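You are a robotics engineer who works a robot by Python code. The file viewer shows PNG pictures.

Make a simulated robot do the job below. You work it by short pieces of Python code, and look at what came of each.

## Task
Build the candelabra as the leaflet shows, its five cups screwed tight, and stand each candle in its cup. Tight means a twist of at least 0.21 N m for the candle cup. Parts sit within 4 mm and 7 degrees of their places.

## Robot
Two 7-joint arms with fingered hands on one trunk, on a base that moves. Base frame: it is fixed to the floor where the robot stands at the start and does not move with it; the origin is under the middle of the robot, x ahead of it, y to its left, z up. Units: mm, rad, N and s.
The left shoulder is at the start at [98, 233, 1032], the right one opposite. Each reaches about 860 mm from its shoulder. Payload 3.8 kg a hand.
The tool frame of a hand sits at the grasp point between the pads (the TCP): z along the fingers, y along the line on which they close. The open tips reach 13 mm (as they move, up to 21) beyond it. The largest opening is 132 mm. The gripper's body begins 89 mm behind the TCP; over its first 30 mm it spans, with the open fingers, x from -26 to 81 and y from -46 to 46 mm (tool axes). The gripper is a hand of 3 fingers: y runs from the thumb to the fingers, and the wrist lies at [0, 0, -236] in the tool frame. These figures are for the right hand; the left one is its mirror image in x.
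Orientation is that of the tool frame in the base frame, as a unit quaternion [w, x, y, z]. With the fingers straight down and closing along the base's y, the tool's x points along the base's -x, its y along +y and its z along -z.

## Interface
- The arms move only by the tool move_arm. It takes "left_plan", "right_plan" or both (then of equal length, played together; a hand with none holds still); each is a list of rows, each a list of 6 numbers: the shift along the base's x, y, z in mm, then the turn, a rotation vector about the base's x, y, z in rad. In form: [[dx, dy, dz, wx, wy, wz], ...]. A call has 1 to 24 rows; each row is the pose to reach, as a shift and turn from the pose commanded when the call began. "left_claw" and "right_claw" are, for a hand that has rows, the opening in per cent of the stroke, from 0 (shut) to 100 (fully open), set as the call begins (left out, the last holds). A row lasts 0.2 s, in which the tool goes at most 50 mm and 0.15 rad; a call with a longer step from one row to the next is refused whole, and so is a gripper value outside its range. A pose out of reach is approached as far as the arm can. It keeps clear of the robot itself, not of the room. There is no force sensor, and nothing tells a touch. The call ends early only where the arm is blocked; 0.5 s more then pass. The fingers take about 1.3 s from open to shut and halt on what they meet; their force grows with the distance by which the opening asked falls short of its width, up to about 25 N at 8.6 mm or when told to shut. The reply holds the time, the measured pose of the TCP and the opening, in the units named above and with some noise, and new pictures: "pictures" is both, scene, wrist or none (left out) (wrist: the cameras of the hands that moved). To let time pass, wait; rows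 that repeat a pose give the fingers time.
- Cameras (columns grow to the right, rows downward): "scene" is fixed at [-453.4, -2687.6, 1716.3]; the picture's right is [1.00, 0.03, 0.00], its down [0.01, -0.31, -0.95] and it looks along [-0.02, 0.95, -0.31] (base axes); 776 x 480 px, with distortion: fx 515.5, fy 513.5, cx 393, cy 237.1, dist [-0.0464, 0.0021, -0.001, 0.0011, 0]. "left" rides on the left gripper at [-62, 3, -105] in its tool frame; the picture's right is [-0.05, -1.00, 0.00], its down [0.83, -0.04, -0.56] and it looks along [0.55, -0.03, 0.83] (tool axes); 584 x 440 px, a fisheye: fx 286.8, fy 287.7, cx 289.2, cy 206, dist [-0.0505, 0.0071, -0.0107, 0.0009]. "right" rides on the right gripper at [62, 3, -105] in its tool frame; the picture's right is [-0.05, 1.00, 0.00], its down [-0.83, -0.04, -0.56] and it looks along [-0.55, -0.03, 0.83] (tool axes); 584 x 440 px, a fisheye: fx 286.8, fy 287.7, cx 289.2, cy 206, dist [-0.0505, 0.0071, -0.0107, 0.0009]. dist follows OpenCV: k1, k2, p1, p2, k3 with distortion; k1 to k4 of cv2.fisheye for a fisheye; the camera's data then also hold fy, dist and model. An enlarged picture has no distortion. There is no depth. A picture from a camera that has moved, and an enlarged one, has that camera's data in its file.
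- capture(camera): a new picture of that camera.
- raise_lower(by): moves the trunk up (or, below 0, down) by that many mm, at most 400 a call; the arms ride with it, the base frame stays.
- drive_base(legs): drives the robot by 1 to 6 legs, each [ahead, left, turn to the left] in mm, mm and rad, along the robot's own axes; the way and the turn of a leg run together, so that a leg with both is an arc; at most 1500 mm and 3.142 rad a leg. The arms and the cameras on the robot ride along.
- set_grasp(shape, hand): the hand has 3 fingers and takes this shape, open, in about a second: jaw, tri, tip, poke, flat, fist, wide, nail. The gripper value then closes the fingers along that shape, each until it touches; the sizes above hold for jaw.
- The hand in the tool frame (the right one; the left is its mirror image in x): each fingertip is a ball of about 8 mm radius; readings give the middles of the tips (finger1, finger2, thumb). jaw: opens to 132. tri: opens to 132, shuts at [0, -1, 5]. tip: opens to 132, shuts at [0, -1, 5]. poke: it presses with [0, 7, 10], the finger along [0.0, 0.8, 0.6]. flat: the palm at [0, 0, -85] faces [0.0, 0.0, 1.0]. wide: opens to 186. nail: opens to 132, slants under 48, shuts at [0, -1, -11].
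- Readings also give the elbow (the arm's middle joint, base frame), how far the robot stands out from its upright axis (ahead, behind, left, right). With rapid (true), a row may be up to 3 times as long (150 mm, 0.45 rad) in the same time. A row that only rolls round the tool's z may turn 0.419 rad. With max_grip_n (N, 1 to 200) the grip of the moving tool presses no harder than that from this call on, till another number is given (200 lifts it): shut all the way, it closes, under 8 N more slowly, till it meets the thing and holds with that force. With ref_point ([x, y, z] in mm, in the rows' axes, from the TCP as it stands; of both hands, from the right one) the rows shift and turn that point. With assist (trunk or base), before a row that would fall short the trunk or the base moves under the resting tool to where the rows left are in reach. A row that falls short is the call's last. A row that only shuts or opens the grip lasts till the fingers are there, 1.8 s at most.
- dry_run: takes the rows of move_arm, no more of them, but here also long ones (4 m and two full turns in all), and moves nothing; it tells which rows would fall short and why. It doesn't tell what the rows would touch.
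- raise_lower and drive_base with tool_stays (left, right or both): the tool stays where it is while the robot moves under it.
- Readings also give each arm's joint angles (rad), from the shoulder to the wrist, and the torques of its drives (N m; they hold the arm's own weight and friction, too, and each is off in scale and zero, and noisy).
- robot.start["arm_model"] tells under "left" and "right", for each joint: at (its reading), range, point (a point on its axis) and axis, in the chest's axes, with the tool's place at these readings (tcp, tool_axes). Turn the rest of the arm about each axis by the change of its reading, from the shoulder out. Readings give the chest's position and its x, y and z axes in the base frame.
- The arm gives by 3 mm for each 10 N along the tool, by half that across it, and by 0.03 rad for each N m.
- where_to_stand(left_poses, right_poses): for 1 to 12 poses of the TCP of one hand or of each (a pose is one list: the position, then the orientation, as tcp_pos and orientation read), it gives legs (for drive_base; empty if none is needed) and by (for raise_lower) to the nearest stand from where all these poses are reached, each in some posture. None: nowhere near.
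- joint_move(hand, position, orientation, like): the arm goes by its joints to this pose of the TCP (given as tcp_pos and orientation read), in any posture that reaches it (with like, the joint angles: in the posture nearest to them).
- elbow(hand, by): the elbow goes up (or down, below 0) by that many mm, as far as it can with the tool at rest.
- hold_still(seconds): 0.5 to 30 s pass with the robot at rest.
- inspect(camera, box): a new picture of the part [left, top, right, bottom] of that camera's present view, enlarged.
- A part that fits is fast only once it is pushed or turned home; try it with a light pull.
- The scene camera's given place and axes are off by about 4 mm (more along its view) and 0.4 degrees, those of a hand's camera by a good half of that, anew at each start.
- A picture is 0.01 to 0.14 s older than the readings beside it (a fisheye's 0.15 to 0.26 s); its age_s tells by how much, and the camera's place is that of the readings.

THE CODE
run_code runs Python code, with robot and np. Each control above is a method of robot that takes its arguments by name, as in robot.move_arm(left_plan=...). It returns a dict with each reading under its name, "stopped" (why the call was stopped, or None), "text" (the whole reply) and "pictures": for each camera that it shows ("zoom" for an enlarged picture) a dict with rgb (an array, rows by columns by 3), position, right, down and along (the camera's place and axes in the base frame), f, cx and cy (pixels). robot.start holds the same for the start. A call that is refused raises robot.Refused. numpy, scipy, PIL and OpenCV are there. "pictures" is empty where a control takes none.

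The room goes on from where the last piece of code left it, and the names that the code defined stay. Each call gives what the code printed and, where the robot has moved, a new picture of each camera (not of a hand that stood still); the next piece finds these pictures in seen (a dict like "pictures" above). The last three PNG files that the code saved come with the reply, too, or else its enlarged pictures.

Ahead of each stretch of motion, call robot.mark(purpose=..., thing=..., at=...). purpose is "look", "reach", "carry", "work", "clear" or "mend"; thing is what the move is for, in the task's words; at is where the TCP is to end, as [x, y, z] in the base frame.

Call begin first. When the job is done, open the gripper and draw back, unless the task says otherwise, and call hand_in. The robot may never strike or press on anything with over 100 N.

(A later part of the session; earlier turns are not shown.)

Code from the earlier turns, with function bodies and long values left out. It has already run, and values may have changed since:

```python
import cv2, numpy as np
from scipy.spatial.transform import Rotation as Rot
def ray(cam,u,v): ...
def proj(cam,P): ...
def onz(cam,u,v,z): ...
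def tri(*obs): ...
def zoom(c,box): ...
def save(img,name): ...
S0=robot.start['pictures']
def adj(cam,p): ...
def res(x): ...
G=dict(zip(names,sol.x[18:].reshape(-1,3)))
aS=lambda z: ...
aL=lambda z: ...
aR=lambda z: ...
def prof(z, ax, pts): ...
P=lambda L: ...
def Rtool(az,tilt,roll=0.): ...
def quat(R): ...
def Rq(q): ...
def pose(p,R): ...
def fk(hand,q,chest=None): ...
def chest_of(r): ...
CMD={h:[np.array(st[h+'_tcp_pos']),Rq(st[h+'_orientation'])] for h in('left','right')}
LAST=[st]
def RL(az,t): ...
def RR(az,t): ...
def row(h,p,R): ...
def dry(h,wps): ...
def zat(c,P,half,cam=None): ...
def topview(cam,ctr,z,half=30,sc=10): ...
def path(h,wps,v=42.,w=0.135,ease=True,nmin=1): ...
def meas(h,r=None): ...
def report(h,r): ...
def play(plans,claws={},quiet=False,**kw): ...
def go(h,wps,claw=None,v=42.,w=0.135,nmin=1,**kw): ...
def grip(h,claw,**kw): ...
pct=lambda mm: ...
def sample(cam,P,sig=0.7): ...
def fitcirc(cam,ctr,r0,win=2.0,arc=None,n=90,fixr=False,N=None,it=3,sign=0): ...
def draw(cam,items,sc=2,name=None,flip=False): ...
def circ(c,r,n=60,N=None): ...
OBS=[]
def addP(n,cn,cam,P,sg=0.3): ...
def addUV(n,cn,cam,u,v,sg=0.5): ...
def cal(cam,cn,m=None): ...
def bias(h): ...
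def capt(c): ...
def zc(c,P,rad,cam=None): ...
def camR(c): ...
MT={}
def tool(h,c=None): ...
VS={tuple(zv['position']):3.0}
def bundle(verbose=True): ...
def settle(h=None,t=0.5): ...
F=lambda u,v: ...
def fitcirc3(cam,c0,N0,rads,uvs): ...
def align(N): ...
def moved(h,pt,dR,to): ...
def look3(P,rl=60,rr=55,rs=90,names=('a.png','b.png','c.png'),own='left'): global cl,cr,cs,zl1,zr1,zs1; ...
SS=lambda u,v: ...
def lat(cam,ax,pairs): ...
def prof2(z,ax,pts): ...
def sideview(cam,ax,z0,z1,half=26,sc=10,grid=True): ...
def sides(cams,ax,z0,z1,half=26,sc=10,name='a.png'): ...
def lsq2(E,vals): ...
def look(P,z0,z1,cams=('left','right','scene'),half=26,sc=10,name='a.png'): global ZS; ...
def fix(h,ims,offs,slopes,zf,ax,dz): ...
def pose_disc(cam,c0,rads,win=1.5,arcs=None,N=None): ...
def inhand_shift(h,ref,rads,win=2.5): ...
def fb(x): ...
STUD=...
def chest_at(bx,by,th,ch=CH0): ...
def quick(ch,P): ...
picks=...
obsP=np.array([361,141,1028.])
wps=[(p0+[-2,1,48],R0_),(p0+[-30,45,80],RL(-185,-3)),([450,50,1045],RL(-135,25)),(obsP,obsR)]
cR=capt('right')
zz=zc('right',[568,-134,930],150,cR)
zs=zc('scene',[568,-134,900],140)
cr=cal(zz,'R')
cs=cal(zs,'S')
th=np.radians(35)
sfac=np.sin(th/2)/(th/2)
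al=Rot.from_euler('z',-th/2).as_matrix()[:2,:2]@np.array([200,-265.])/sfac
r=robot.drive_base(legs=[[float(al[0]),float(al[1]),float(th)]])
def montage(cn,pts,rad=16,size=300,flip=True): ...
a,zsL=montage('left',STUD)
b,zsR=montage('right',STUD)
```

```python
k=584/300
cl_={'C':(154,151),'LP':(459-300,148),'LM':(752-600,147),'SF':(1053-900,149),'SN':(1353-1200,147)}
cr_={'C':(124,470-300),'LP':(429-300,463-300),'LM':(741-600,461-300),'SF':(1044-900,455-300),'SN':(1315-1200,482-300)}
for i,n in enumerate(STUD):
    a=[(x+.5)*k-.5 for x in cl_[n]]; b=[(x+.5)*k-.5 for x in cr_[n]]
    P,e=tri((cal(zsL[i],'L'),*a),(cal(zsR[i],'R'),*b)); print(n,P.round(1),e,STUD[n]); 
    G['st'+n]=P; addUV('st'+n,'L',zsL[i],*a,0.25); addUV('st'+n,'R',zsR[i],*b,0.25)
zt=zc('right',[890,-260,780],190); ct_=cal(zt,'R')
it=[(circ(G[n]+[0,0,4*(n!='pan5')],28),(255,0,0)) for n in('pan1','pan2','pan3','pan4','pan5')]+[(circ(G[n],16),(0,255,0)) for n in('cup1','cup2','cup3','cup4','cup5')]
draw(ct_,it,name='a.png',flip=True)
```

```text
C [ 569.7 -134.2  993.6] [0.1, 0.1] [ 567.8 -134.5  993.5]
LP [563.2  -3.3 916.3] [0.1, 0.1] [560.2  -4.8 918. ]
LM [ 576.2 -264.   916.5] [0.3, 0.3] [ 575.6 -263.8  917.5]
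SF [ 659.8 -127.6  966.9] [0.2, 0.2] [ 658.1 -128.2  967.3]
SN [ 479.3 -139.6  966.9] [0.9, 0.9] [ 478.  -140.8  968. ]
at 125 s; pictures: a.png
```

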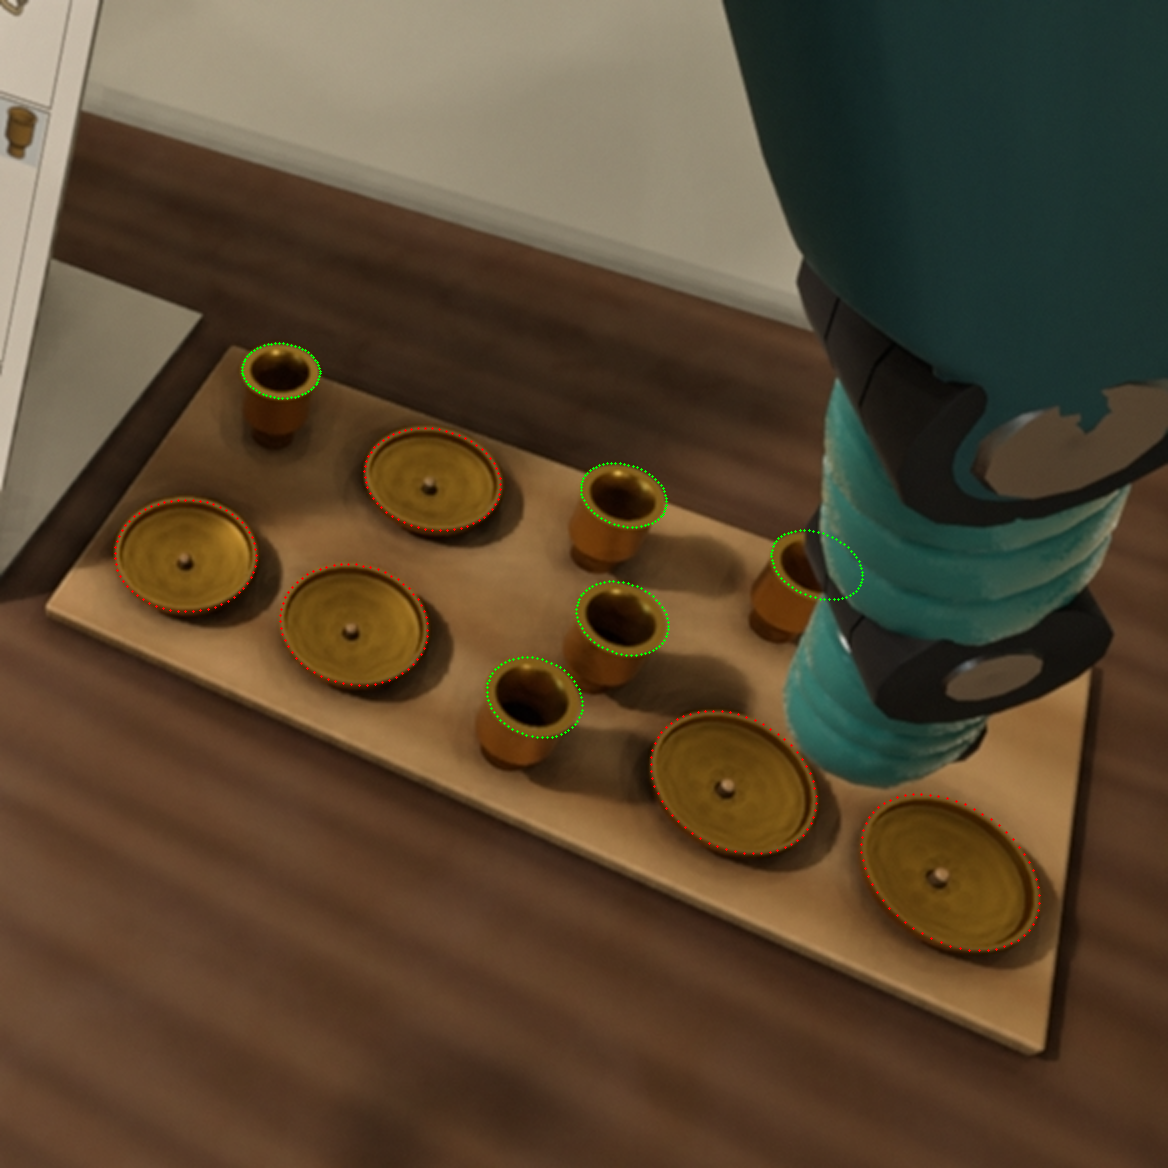

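```python
A_=MT['left'][1]; camT=dict(S0['left'],position=MT['left'][0],right=A_[:,0],down=A_[:,1],along=A_[:,2])
def onx(u,v,x):
    o,d=ray(camT,u,v); return (o+d*(x-o[0])/d[0]).round(1)
for w,a,b,c_,d_ in[(132,(103,168),(84,215),(454,201),(471,253)),(66,(150,161),(95,211),(410,200),(477,257)),(54,(160,160),(102,210),(400,200),(462,249)),(28,(186,158),(118,206),(371,196),(447,243)),(15,(200,158),(128,203),(362,194),(434,242))]:
    print(w,onx(*a,-22),onx(*b,-22.5),onx(*c_,-10),onx(*d_,-10.5))
```

```text
132 [-22.   68.5 -25.9] [-22.5  56.7 -54.9] [-10.  -68.4 -18. ] [-10.5 -58.1 -50.3]
66 [-22.   49.8 -20.7] [-22.5  53.8 -52.7] [-10.  -45.9 -19.5] [-10.5 -59.7 -52.3]
54 [-22.  46. -20.] [-22.5  51.5 -52.1] [-10.  -41.4 -19.9] [-10.5 -55.2 -48.2]
28 [-22.   36.4 -18.3] [-22.5  47.  -49.7] [-10.  -30.  -18.2] [-10.5 -50.3 -45.1]
15 [-22.   31.2 -18.2] [-22.5  44.4 -48.1] [-10.  -26.8 -17.2] [-10.5 -45.3 -44.6]
at 125 s; pictures: none, as the robot has not moved
```

```python
ONTRAY={n:G[n].copy() for n in picks}
def handpts(tipy):
    """spheres (x,y,z,r) in the right tool frame"""
    k=[tipy,np.interp(tipy,[15,23,41,74],[32,38,51,69]),np.interp(tipy,[15,23,41,74],[46,51,60,60])]
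    L=[]
    for sx,sy in((12,1),(-12,1),(0,-1)):
        chain=np.array([[sx,sy*k[0],5],[sx,sy*k[1],-19],[sx,sy*k[2],-51],[sx,sy*36,-88]])
        for i in range(3):
            for t in np.linspace(0,1,6): L.append(np.r_[chain[i]*(1-t)+chain[i+1]*t,8.5 if (i==0 and t<.7) else 12])
    for x in(-10,10,30,50,66):
        for y in(-28,0,28):
            for z in(-105,-135,-165): L.append([x,y,z,18])
    return np.array(L)
def clear_pick(n,az,tipy,zt):
    Hs_=handpts(tipy); P=Hs_[:,:3]@RR(az,0).T+[G[n][0],G[n][1],zt]; best=99
    for m,Q in ONTRAY.items():
        if m==n: continue
        rad,top=(28,779.5) if m[0]=='p' else (16,806.5)
        dr=np.maximum(np.linalg.norm((P-Q)[:,:2],axis=1)-rad,0); dz=np.maximum(P[:,2]-top,0)
        best=min(best,(np.hypot(dr,dz)-Hs_[:,3]).min())
    edge=-86+(P[:,0]-794)*0.035   # leaflet's right edge
    best=min(best,(edge-P[:,1]-Hs_[:,3])[P[:,2]<1040].min())
    return best
def best_az(n):
    tipy,zt=(42,782) if n[0]=='p' else (31,797)
    L=[(az,clear_pick(n,az,tipy,zt)) for az in range(-60,141,5)]
    ok=[x for x in L if x[1]>7]
    return min(ok,key=lambda x:abs(x[0]-35)) if ok else max(L,key=lambda x:x[1])
for n in picks: print(n,best_az(n))
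BR=np.zeros(3)
def to_tray(n,az,hover,claw,via=None):
    Rg=RR(az,0); tgt=np.array([G[n][0],G[n][1],hover])-Rg@np.array([0,1.2,0])-BR
    wps=(via or [])+[(tgt+[-8,0,55],Rg),(tgt,Rg)]
    return go('right',wps,claw=pct(claw),w=0.145)
az=best_az('pan2')[0]
print(dry('right',[([G['pan2'][0],G['pan2'][1],830],RR(az,0)),([G['pan2'][0],G['pan2'][1],782],RR(az,0)),([700,-200,1020],RR(35,0)),([570,-134,1030],RR(35,0)),([570,-134,995],RR(35,0))]))
robot.mark(purpose='reach',thing='drip pan',at=[float(G['pan2'][0]),float(G['pan2'][1]),782])
r=to_tray('pan2',az,812,68,via=[([780,-235,990],RR((az+34)/2,0))])
print(r['text'])
c,p,R=settle('right')
z=zc('right',G['pan2'],45,c); cz=cal(z,'R')
P0=np.array([G['pan2'][0],G['pan2'][1],779.2])
draw(cz,[(circ(P0,28),(255,0,0))],name='a.png',flip=True)
```

```text
pan1 (60, np.float64(9.722172382156828))
pan2 (55, np.float64(7.712513862461698))
pan3 (60, np.float64(11.307616405771402))
pan4 (55, np.float64(8.271570051417093))
pan5 (45, np.float64(9.035692131252528))
cup1 (25, np.float64(9.926156394530842))
cup2 (10, np.float64(8.522882565685215))
cup3 (35, np.float64(8.33002186430275))
cup4 (40, np.float64(7.737462668242486))
cup5 (55, np.float64(7.4788672815550825))
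every row is in reach
right fingertips at the last pose, as now bent (base frame): [[518.0, -80.0, 990.0], [537.0, -66.0, 990.0], [613.0, -195.0, 990.0]]
right t 127.5 stopped None tcp [ 853.3 -218.1  809.5] err [-0.9  2.  -2.5] rot err deg [-0.1  -0.05 -0.08] w 67.5
   tips [[12.5, 41.3, 4.8], [-12.4, 41.4, 4.7], [-0.4, -42.9, 3.3]] q [1.883, 1.368, -1.271, 1.559, 1.677, -1.531, -1.307] tau [13.95, 6.81, 6.51, -0.33, -0.01, 0.11, 0.07]
time_s: 127.5
left_tcp_pos: [419.9, 45.0, 1027.6]
left_orientation: [0.198, 0.801, -0.424, 0.373]
left_width: 131.8
left_shape: jaw
left_fingertips: [[-11.6, 74.3, 4.8], [12.0, 73.9, 4.5], [-0.3, -76.3, 4.1]]
left_joint angles: [2.175, 1.913, -1.18, 2.276, -0.518, 1.044, 0.805]
left_joint torques: [5.2, 0.33, 4.25, 0.47, 0.64, -0.89, -0.38]
left_elbow: [29.2, 262.9, 1123.6]
right_tcp_pos: [853.3, -218.1, 809.5]
right_orientation: [0.0, -0.461, 0.887, -0.001]
right_width: 67.5
right_shape: jaw
right_fingertips: [[12.5, 41.3, 4.8], [-12.4, 41.4, 4.7], [-0.4, -42.9, 3.3]]
right_joint angles: [1.883, 1.368, -1.271, 1.559, 1.677, -1.531, -1.307]
right_joint torques: [13.95, 6.81, 6.51, -0.33, -0.01, 0.11, 0.07]
right_elbow: [724.6, -489.0, 1054.7]
right joints allow a turn about the tool's z of: [4.189, -1.571]
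trunk travel left (down, up): [-324.0, 157.0]
robot x, y, heading: [197.7, -271.8, 0.587]
stands out: [624.0, 284.0, 610.0, 544.0]
chest position: [242.1, -244.0, 1021.5]
chest axes: [[0.7096, 0.4777, -0.5179], [-0.5584, 0.8296, 0.0], [0.4296, 0.2892, 0.8554]]
right true [ 855.26 -220.36  811.11] err [ 1.05 -0.25 -0.89] rot [ 0.01 -0.15 -0.08] w 67.5 [[12.5, 41.3, 4.8], [-12.4, 41.4, 4.7], [-0.4, -42.9, 3.3]] tau [14.49, 6.89, 6.67, -0.75, 0.04, 0.02, 0.05]
at 128 s; pictures: scene, right, a.png
```

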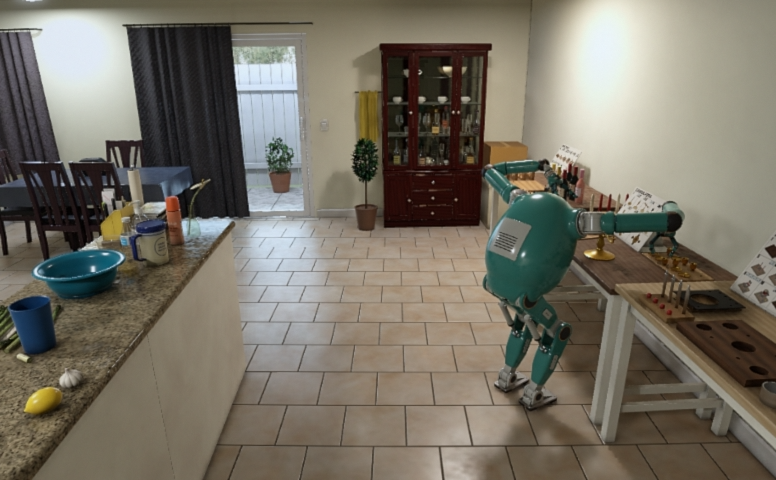

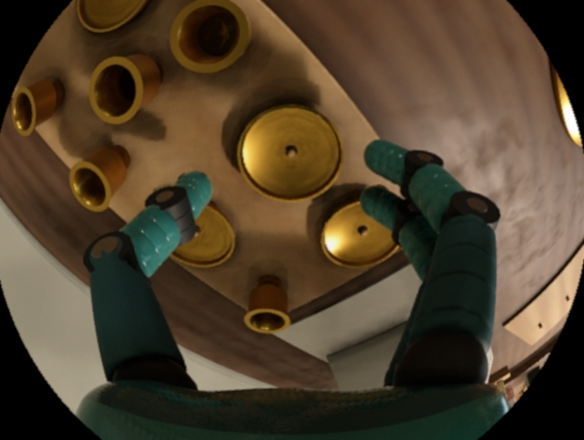

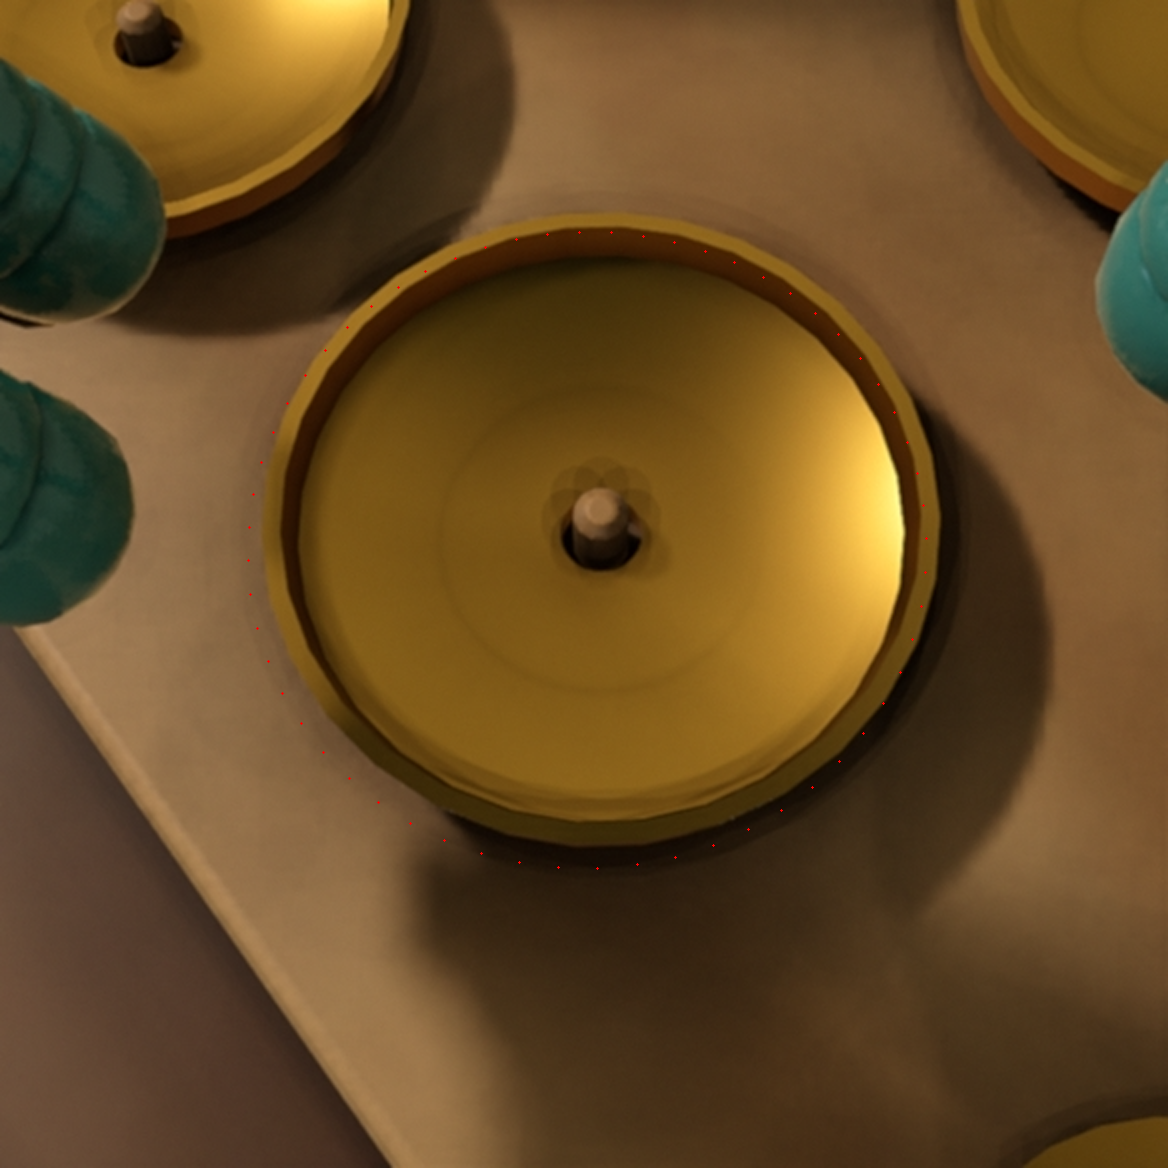

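```python
cc,rr,e,_=fitcirc(cz,onz(cz,*F(603,518),779.2),28.2,0.8); print('rim',cc,rr,e)
addUV('pan2','R',z,*F(601,508),0.15)
ims_=[]
for n in('cup1','cup2','cup3','cup4','cup5'):
    zq=zc('right',G[n],24,c); cq=cal(zq,'R')
    c2,r2,e2,_=fitcirc(cq,G[n],16,3.5); c2,r2,e2,_=fitcirc(cq,c2,16,1.2); print(n,c2,round(r2,2),round(e2,2),G[n])
    if abs(r2-16)<0.6 and e2<0.15: addP(n,'R',zq,fitcirc(zq,c2,16,1.5)[0],0.2)
    ims_.append(cv2.resize(draw(cq,[(circ(c2,r2),(255,0,0))],sc=1),(320,320)))
save(np.hstack(ims_),'a.png')
```

```text
rim [ 854.146 -220.089  779.2  ] 28.283799044837668 0.22047038596721436
cup1 [ 840.126 -289.528  806.194] 15.92 0.02 [ 838.624 -290.606  806.194]
cup2 [ 887.025 -304.728  806.195] 15.97 0.03 [ 885.898 -305.41   806.195]
cup3 [ 942.7  -286.38  806.18] 16.02 0.05 [ 941.776 -286.813  806.18 ]
cup4 [ 946.22  -358.177  806.179] 16.03 0.09 [ 945.696 -358.627  806.179]
cup5 [ 935.451 -142.253  806.194] 16.08 0.05 [ 933.949 -143.293  806.194]
at 128 s; pictures: a.png
```

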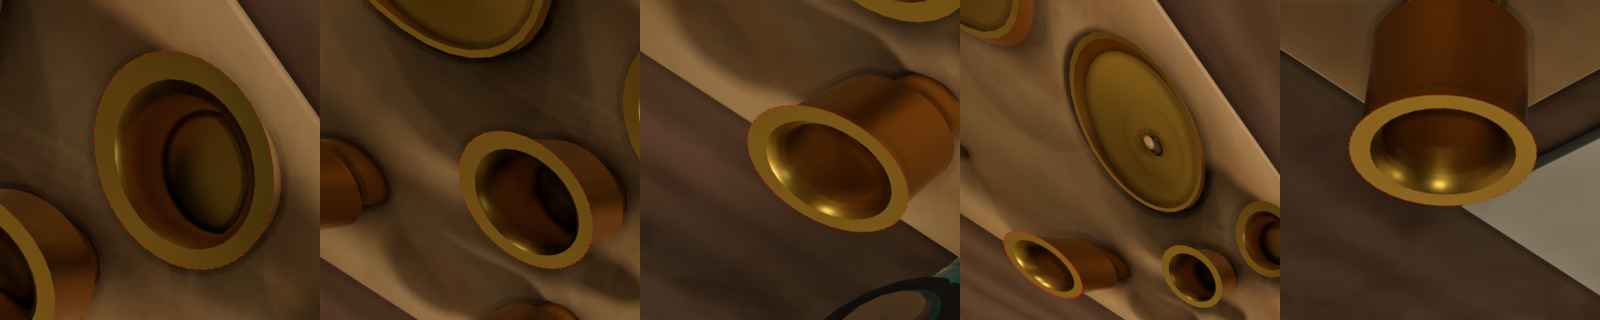

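```python
for o in OBS:
    if o[1]!='S': VS.setdefault(tuple(o[2]['position']),0.8)
bundle()
for n in ONTRAY: ONTRAY[n]=G[n].copy()
for n in STUD: print(n,G['st'+n].round(1))
def ringfit(cam,c0,rads,n=120,win=2.5,arc=None,fixz=False):
    """centre (with height from size) maximising the edge strength along circles of known radii"""
    from scipy.optimize import minimize
    a=np.radians(np.linspace(0,360,n,endpoint=False) if arc is None else np.concatenate([np.linspace(x,y,int(n*(y-x)/360)) for x,y in arc]))
    D=np.stack([np.cos(a),np.sin(a),0*a],1); c0=np.array(c0,float)
    o=cam['position']; 
    def ctr(x): 
        q=c0+[x[0],x[1],0]; return o+(q-o)*(1+(0 if fixz else x[2])/np.linalg.norm(q-o))
    def score(x,d):
        cc=ctr(x); s=0
        for r_ in rads:
            I=np.log(sample(cam,np.stack([cc+D*(r_-d),cc+D*(r_+d)]))+25); s+=np.sqrt(np.linalg.norm(I[0]-I[1],axis=1)).mean()
        return -s
    g=np.arange(-win,win+.01,0.5)
    best=min(((score([x,y,zz],0.45),x,y,zz) for x in g for y in g for zz in ((0,) if fixz else (-3,-1.5,0,1.5,3))))
    x=np.array(best[1:])
    for d in(0.3,0.17):
        so=minimize(score,x,args=(d,),method='Nelder-Mead',options=dict(initial_simplex=np.vstack([x,x+np.diag([.25,.25,.8])]),xatol=.01,fatol=1e-5)); x=so.x
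    return ctr(x),-so.fun
cz=cal(z,'R')
c1=onz(cz,*F(603,518),779.2)
for rad,arc in((28,[(-50,160)]),(26.5,None)):
    print(fitcirc(cz,c1,rad,0.7,arc=arc)[:3])
cc,s_=ringfit(cz,c1,[28,26.5]); print(cc,s_)
draw(cz,[(circ(cc,28),(255,0,0)),(circ(cc,26.5),(0,255,0)),(circ(cc-[0,0,9],3.5),(0,255,0))],name='a.png',flip=True)
```

```text
S [-0.688  1.342  0.7  ] [-0.378  0.047  0.191] sd [4.36 3.93 4.28]
L [ 0.81  -0.937  0.053] [ 0.012 -0.106  0.148] sd [0.55 0.95 1.25]
R [0.498 1.198 1.034] [-0.026  0.08  -0.067] sd [1.09 1.1  1.36]
worst [('cup5', 'R', 1.11), ('sstudR', 'L', 0.87), ('pan2', 'S', 1.09), ('trayF', 'S', 1.95), ('peg1', 'L', 0.39), ('peg1', 'L', 0.31)]
view offs [0.55 0.15 0.83 1.46 0.34 0.81 0.3  0.24 0.15 0.83 0.67]
C [ 568.7 -133.2  992.7]
LP [561.9  -2.7 916. ]
LM [ 575.5 -263.7  915.9]
SF [ 658.9 -127.   966.1]
SN [ 478.4 -138.8  966.2]
(array([ 853.698, -220.074,  779.2  ]), np.float64(27.765915943289446), 0.2480724064913744)
(array([ 853.017, -221.011,  779.2  ]), np.float64(25.781872427551903), 0.24643369364077827)
[ 854.434 -218.931  779.402] 1.4043952872669516
at 128 s; pictures: a.png
```

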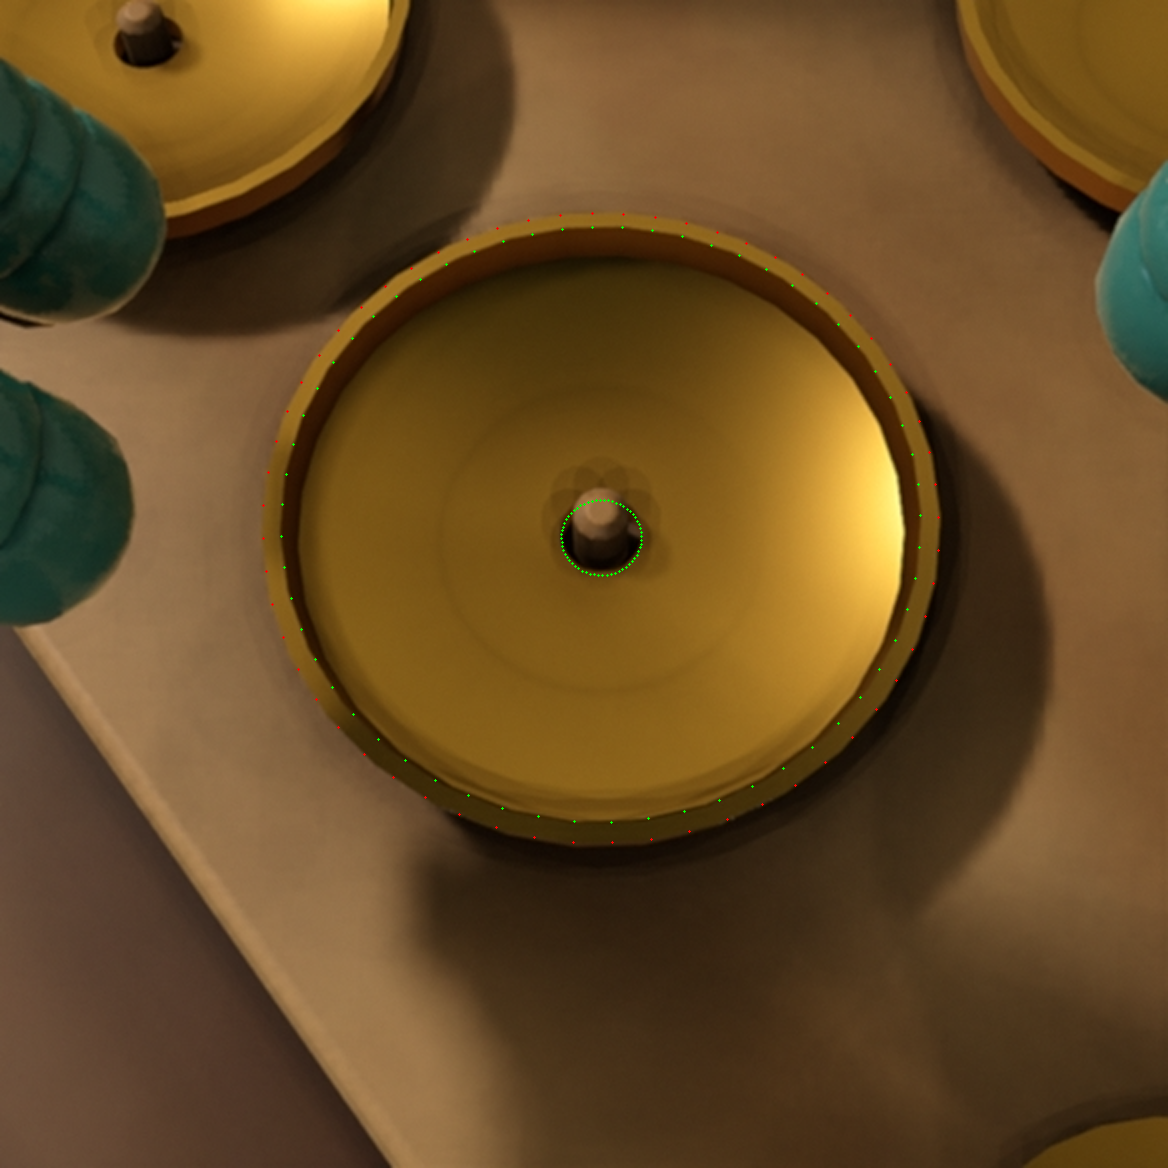

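```python
def pick_pan(cc,p,force=14):
    Rg=CMD['right'][1]
    tgt=np.array([cc[0],cc[1],cc[2]+2.4])-Rg@np.array([0,0.4,0]); mv=tgt-p; print('move',mv)
    go('right',[(CMD['right'][0]+mv,Rg)],v=13)
    grip('right',0,max_grip_n=force)
pick_pan(cc,p)
robot.mark(purpose='carry',thing='drip pan',at=[569,-134,995])
r=go('right',[(CMD['right'][0]+[0,0,22],CMD['right'][1])],v=10)
c,p,R=settle('right')
z=zc('right',p,45,c); cz=cal(z,'R')
cc,s_=ringfit(cz,p-[0,0,2.4],[28,26.5]); print(cc,s_,R.T@(cc-p))
draw(cz,[(circ(cc,28),(255,0,0)),(circ(cc,26.5),(0,255,0)),(circ(cc-[0,0,8.5],3.4),(0,255,0))],name='a.png',flip=True)
```

```text
move [ -0.502   1.203 -29.31 ]
right t 129.1 stopped None tcp [ 854.6 -217.9  781.9] err [ 0.9  1.  -0.8] rot err deg [ 0.    0.   -0.08] w 67.6
   tips [[12.5, 41.3, 4.8], [-12.4, 41.4, 4.7], [-0.4, -42.9, 3.3]] q [1.833, 1.353, -1.278, 1.559, 1.649, -1.478, -1.304] tau [12.66, 6.76, 6.41, -0.44, 0.07, 0.07, 0.03]
right t 130.6 stopped None tcp [ 854.5 -218.   781.7] err [ 0.8  0.9 -1. ] rot err deg [ 0.    0.   -0.08] w 45.9
   tips [[12.2, 32.8, 5.1], [-11.7, 31.1, 4.7], [0.0, -30.5, 3.5]] q [1.833, 1.353, -1.278, 1.559, 1.651, -1.477, -1.304] tau [13.03, 6.85, 6.09, -0.67, -0.09, -0.07, 0.04]
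right t 131.8 stopped None tcp [ 854.8 -217.5  804. ] err [ 1.1  1.4 -0.7] rot err deg [ 0.05 -0.1  -0.08] w 44.3
   tips [[12.5, 33.3, 5.7], [-11.7, 31.1, 4.7], [0.0, -30.5, 3.5]] q [1.862, 1.36, -1.258, 1.557, 1.663, -1.524, -1.304] tau [14.37, 6.03, 6.95, -1.0, 0.1, -0.01, 0.06]
right true [ 854.55 -217.79  804.04] err [ 0.84  1.13 -0.65] rot [-0.06  0.01 -0.04] w 44.3 [[12.5, 33.3, 5.7], [-11.7, 31.1, 4.7], [0.0, -30.5, 3.5]] tau [14.08, 5.92, 6.8, -0.81, 0.04, 0.05, 0.05]
[ 852.191 -217.624  800.592] 1.0645746721629776 [1.218 2.026 3.45 ]
at 132 s; pictures: scene, right, a.png
```

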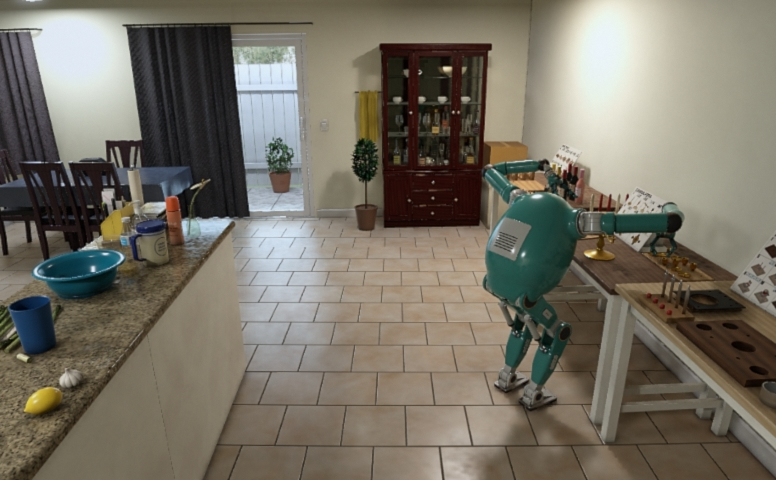

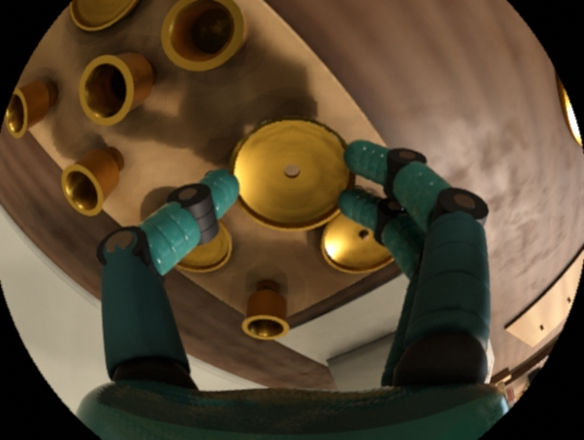

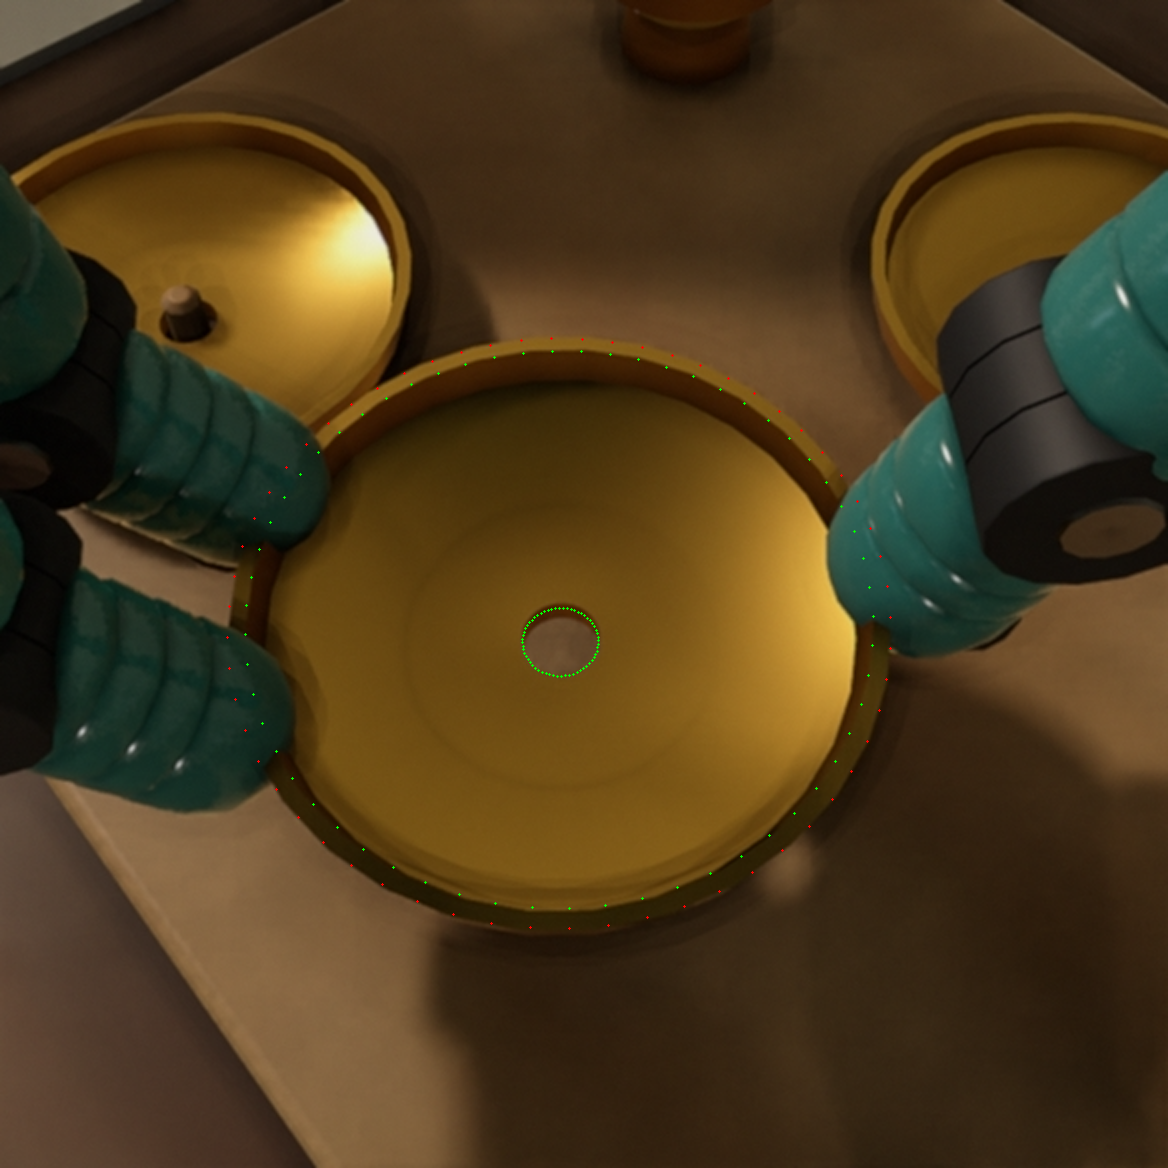

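```python
for n in STUD: STUD[n]=G['st'+n].copy()
del ONTRAY['pan2']
def carry_to(n,off,hbot,gap,az=35,bias=(0.5,0,-0.5),N=None,v=42,via=None):
    """off: held part's reference point in the tool frame; hbot: its bottom below that point"""
    Rg=RR(az,0)
    if N is not None: Rg=align(Rg@N)@Rg
    tgt=STUD[n]+[0,0,gap+hbot]-Rg@off-np.array(bias)
    p0,R0_=CMD['right']; zc_=max(tgt[2]+25,1000)
    d=(p0-tgt)[:2]; d/=np.linalg.norm(d)
    wps=[(p0+[-6,0,45],R0_)]+(via or [])+[(np.r_[tgt[:2]+d*75,zc_],Rg),(np.r_[tgt[:2]+d*6,tgt[2]+22],Rg),(tgt+[0,0,10],Rg),(tgt,Rg)]
    return go('right',wps,v=v)
offp=R.T@(cc-p)
r=carry_to('C',offp,11,6,v=36)
c,p,R=settle('right')
ims=look(STUD['C'],965,1025,half=40,sc=8,cams=('left','scene'))
z=zc('right',p-[0,0,10],42,c); cz=cal(z,'R')
cc,s_=ringfit(cz,p+R@offp,[28,26.5],win=1); print(cc,s_,R.T@(cc-p))
draw(cz,[(circ(cc,28),(255,0,0)),(circ(cc-[0,0,8.5],3.4),(0,255,0))],name='b.png',flip=True)
```

```text
right t 135.3 stopped None tcp [ 572.3 -133.3 1013.3] err [ 1.9  0.9 -0.3] rot err deg [-0.04 -0.25 -0.09] w 44.2
   tips [[12.4, 32.0, 6.0], [-12.0, 30.1, 5.2], [0.0, -30.5, 3.5]] q [2.51, 1.126, -1.253, 2.005, 2.149, -1.726, -0.084] tau [12.0, 2.58, 5.83, -3.28, 0.03, 0.16, 0.01]
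right true [ 572.32 -133.91 1013.09] err [ 1.96  0.25 -0.52] rot [-0.02 -0.22 -0.06] w 44.2 [[12.4, 32.0, 6.0], [-12.0, 30.1, 5.2], [0.0, -30.5, 3.5]] tau [12.26, 2.52, 5.65, -3.26, 0.02, 0.04, 0.04]
[array([-0.785, -0.62 ]), array([ 0.928, -0.372])] panel width 640
[ 570.123 -132.933 1009.918] 1.0509823705469459 [1.25  2.072 3.164]
at 136 s; pictures: scene, right, a.png, b.png
```

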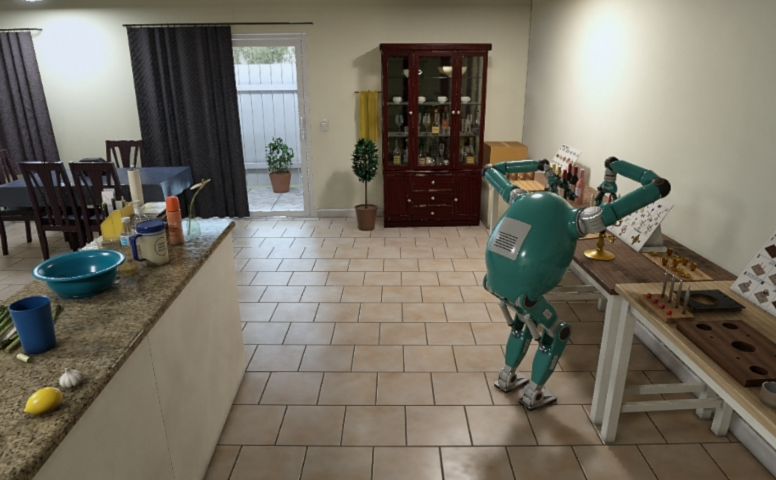

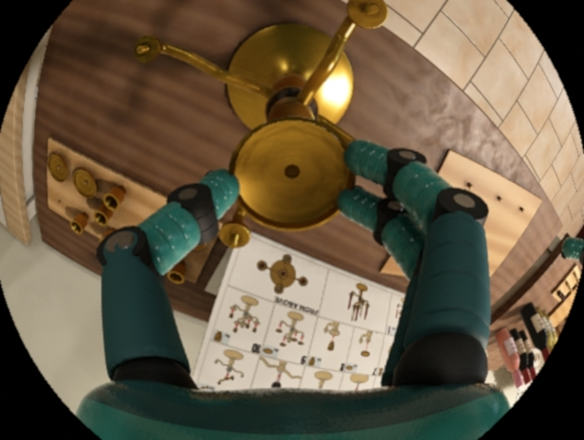

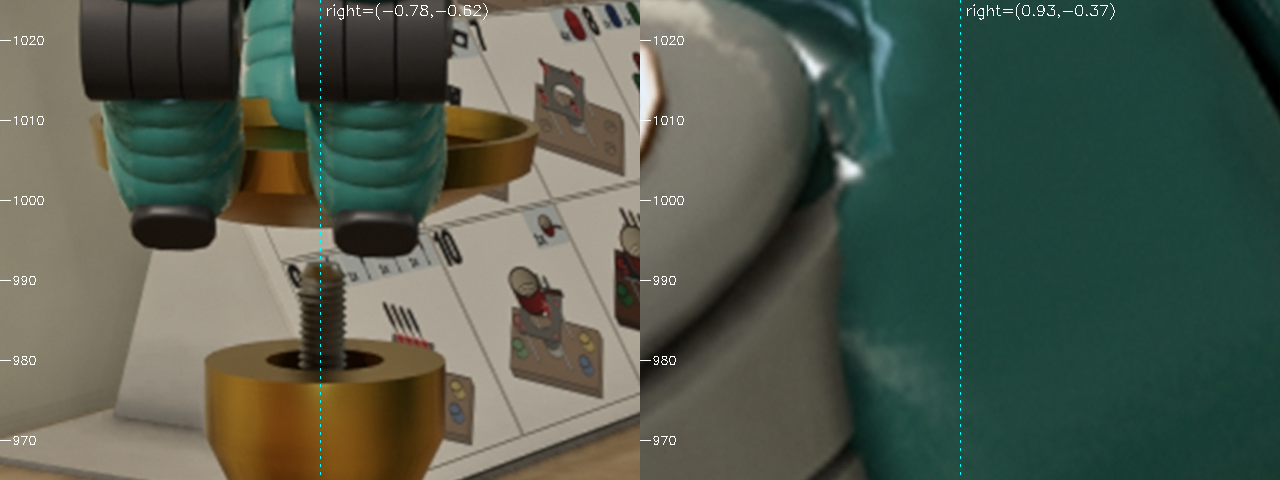

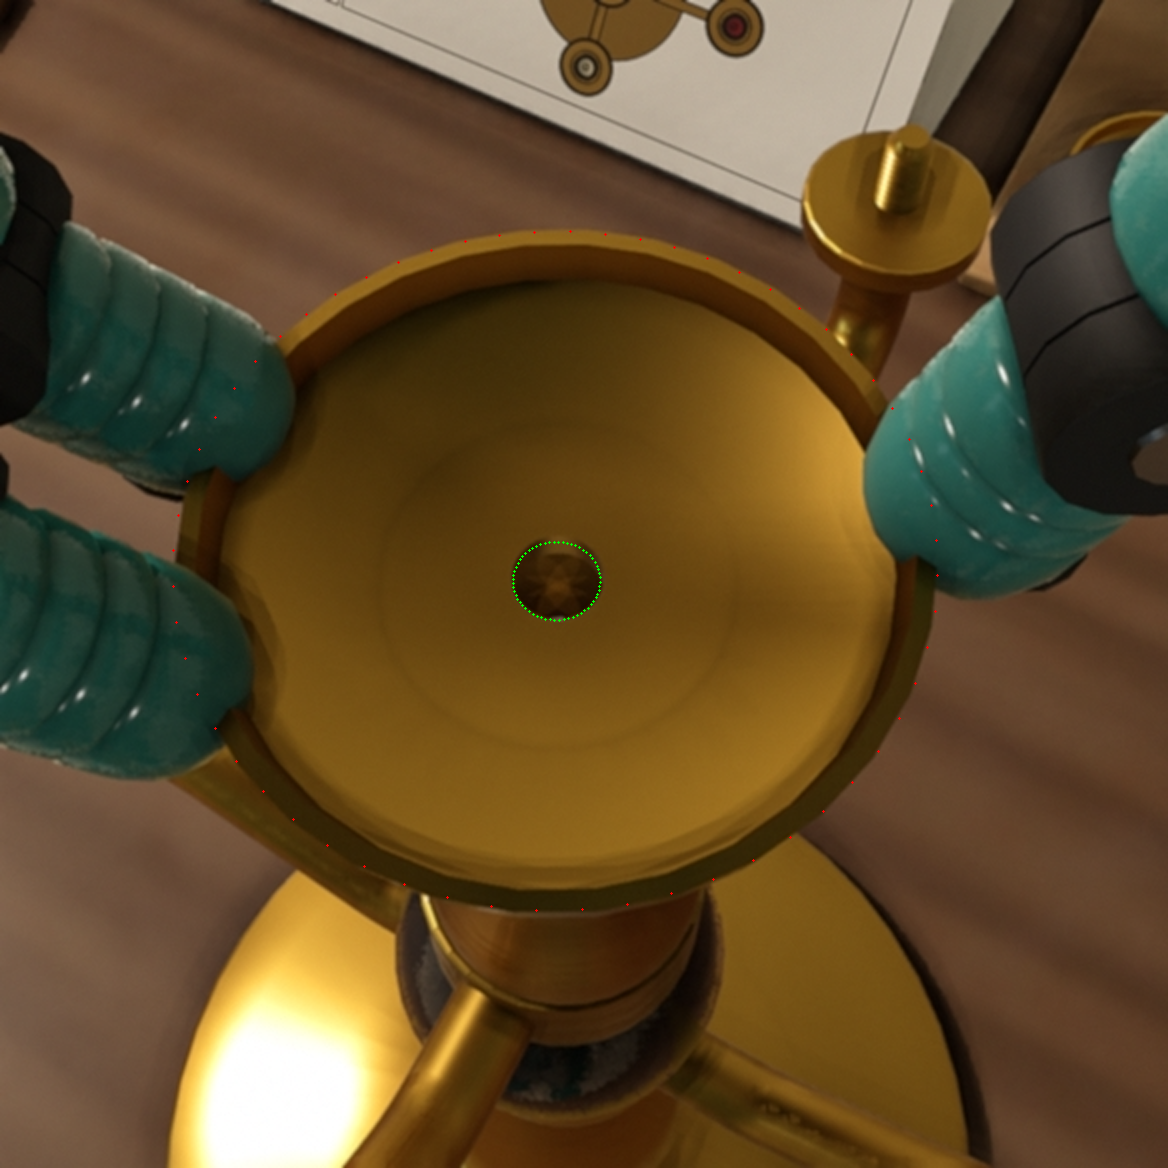

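```python
eL=ims[0][1]
im,eR,raw=sideview(cz,STUD['C'],900,1030,40,8); save(im,'c.png'); print(eR,(cc-STUD['C'])@eR)
r=go('right',[(CMD['right'][0]+0.9*eL+[0,0,-4],CMD['right'][1])],v=3)
c,p,R=settle('right')
def pan_check(n,name='a.png'):
    global cz,cc,eL,eR
    S=STUD[n]; p,R=tool('right')
    zl=cal(zc('left',S+[0,0,0],40),'L'); a,eL,_=sideview(zl,S,S[2]-28,S[2]+27,36,12)
    cz=cal(zc('right',p+R@offp-[0,0,3],36),'R'); cc,s_=ringfit(cz,p+R@offp,[28,26.5],win=1)
    hz=cal(zc('right',cc-[0,0,8.5],8),'R'); b=cv2.resize(hz['rgb'][::-1,::-1],(a.shape[0],a.shape[0]),interpolation=cv2.INTER_CUBIC)
    b=np.clip(b.astype(float)*1.8,0,255).astype(np.uint8)
    eR=-hz['right'].copy(); sc=hz['f']/((cc-[0,0,8.5]-hz['position'])@hz['along'])*a.shape[0]/584
    print('eL',eL[:2],'12 px/mm; eR',eR[:2],'%.1f px/mm'%sc,'pan-stud by own camera',(cc-S).round(2),'in hand',(R.T@(cc-p)).round(2))
    save(np.hstack([a,b]),name)
pan_check('C')
```

```text
[ 0.56  -0.829  0.   ] 0.5704146910569993
right t 136.5 stopped None tcp [ 572.  -134.1 1009.9] err [2.3 0.6 0.3] rot err deg [-0.04 -0.25  0.02] w 44.2
   tips [[12.4, 32.0, 6.0], [-12.0, 30.1, 5.2], [0.0, -30.5, 3.5]] q [2.503, 1.129, -1.253, 2.018, 2.145, -1.717, -0.079] tau [12.38, 2.49, 5.8, -2.9, 0.14, 0.1, 0.08]
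right true [ 570.81 -134.32 1008.45] err [ 1.15  0.4  -1.16] rot [-0.05 -0.2  -0.1 ] w 44.2 [[12.4, 32.0, 6.0], [-12.0, 30.1, 5.2], [0.0, -30.5, 3.5]] tau [12.87, 2.18, 5.59, -3.14, 0.05, 0.05, 0.06]
eL [-0.785 -0.62 ] 12 px/mm; eR [ 0.531 -0.847] 19.0 px/mm pan-stud by own camera [-0.15 -0.1  12.72] in hand [1.27 2.13 3.06]
at 137 s; pictures: scene, right, c.png, a.png
```

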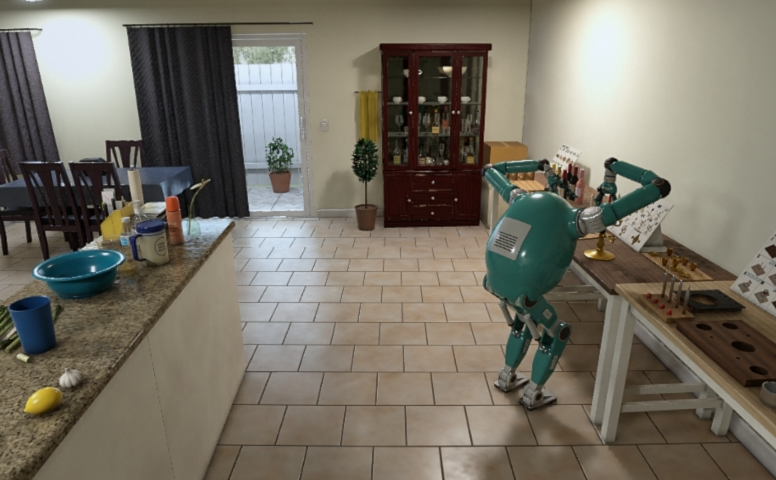

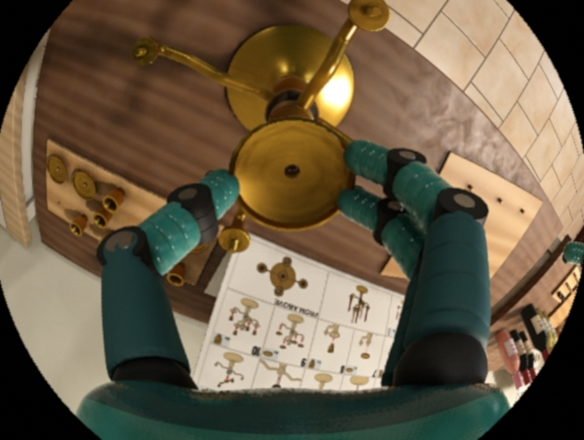

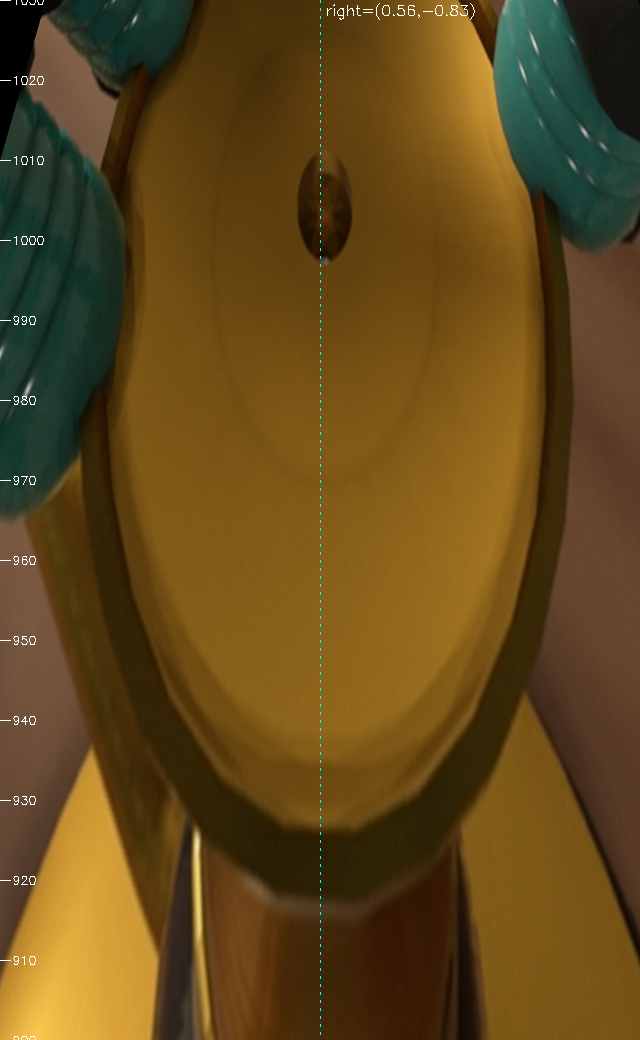

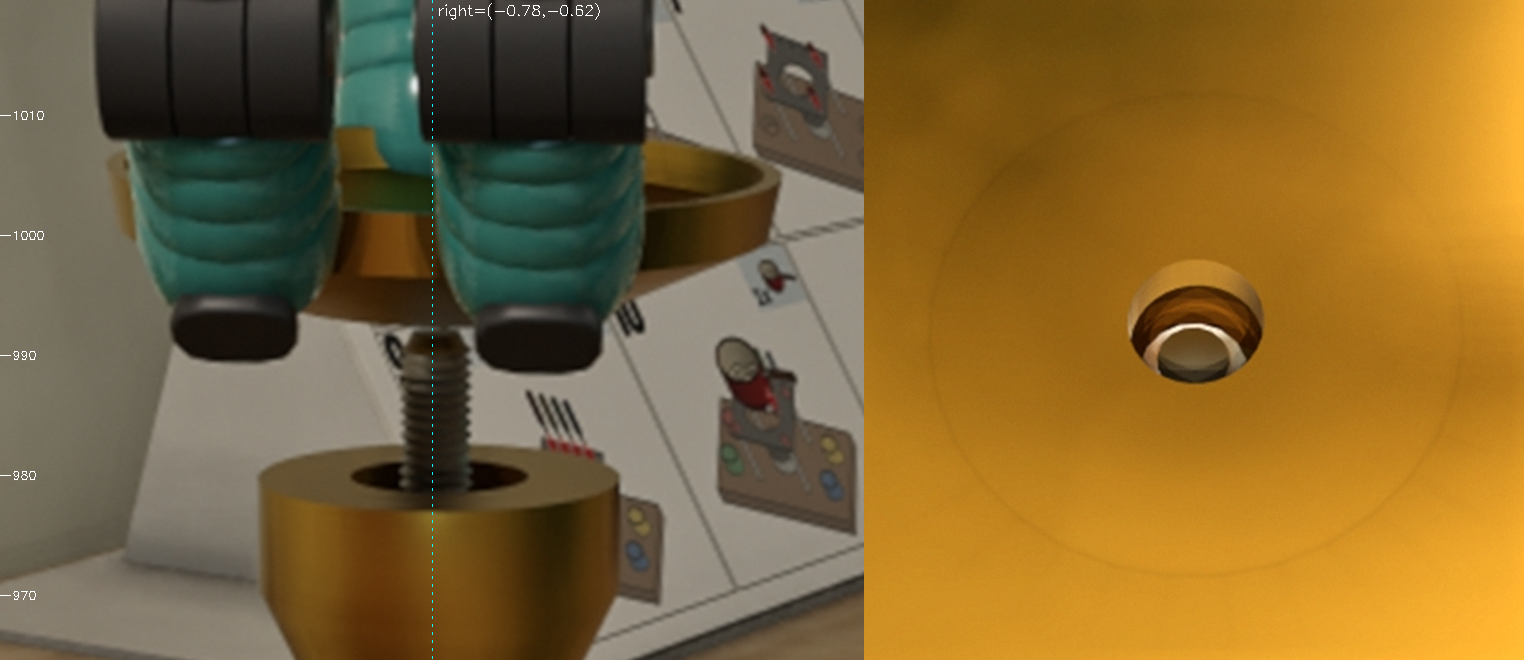

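```python
p0,R0_=CMD['right']
r=go('right',[(p0-0.55*eL+[0,0,-1],R0_),(p0-0.55*eL+[0,0,-7],R0_)],v=2.5)
c,p,R=settle('right')
pan_check('C')
```

```text
right t 138.0 stopped None tcp [ 570.2 -134.  1002.3] err [ 0.1  0.4 -0.3] rot err deg [-0.04 -0.25  0.02] w 44.2
   tips [[12.4, 32.0, 6.0], [-12.0, 30.1, 5.2], [0.0, -30.5, 3.5]] q [2.491, 1.129, -1.255, 2.032, 2.135, -1.705, -0.073] tau [12.13, 2.68, 5.59, -2.81, -0.04, 0.15, 0.09]
right true [ 569.57 -134.45 1002.82] err [-0.52 -0.07  0.21] rot [-0.09 -0.19 -0.06] w 44.2 [[12.4, 32.0, 6.0], [-12.0, 30.1, 5.2], [0.0, -30.5, 3.5]] tau [12.54, 2.39, 5.5, -3.07, 0.04, 0.06, 0.04]
eL [-0.785 -0.62 ] 12 px/mm; eR [ 0.531 -0.847] 19.0 px/mm pan-stud by own camera [-1.37 -0.24  7.07] in hand [1.26 2.12 3.08]
at 139 s; pictures: scene, right, a.png
```

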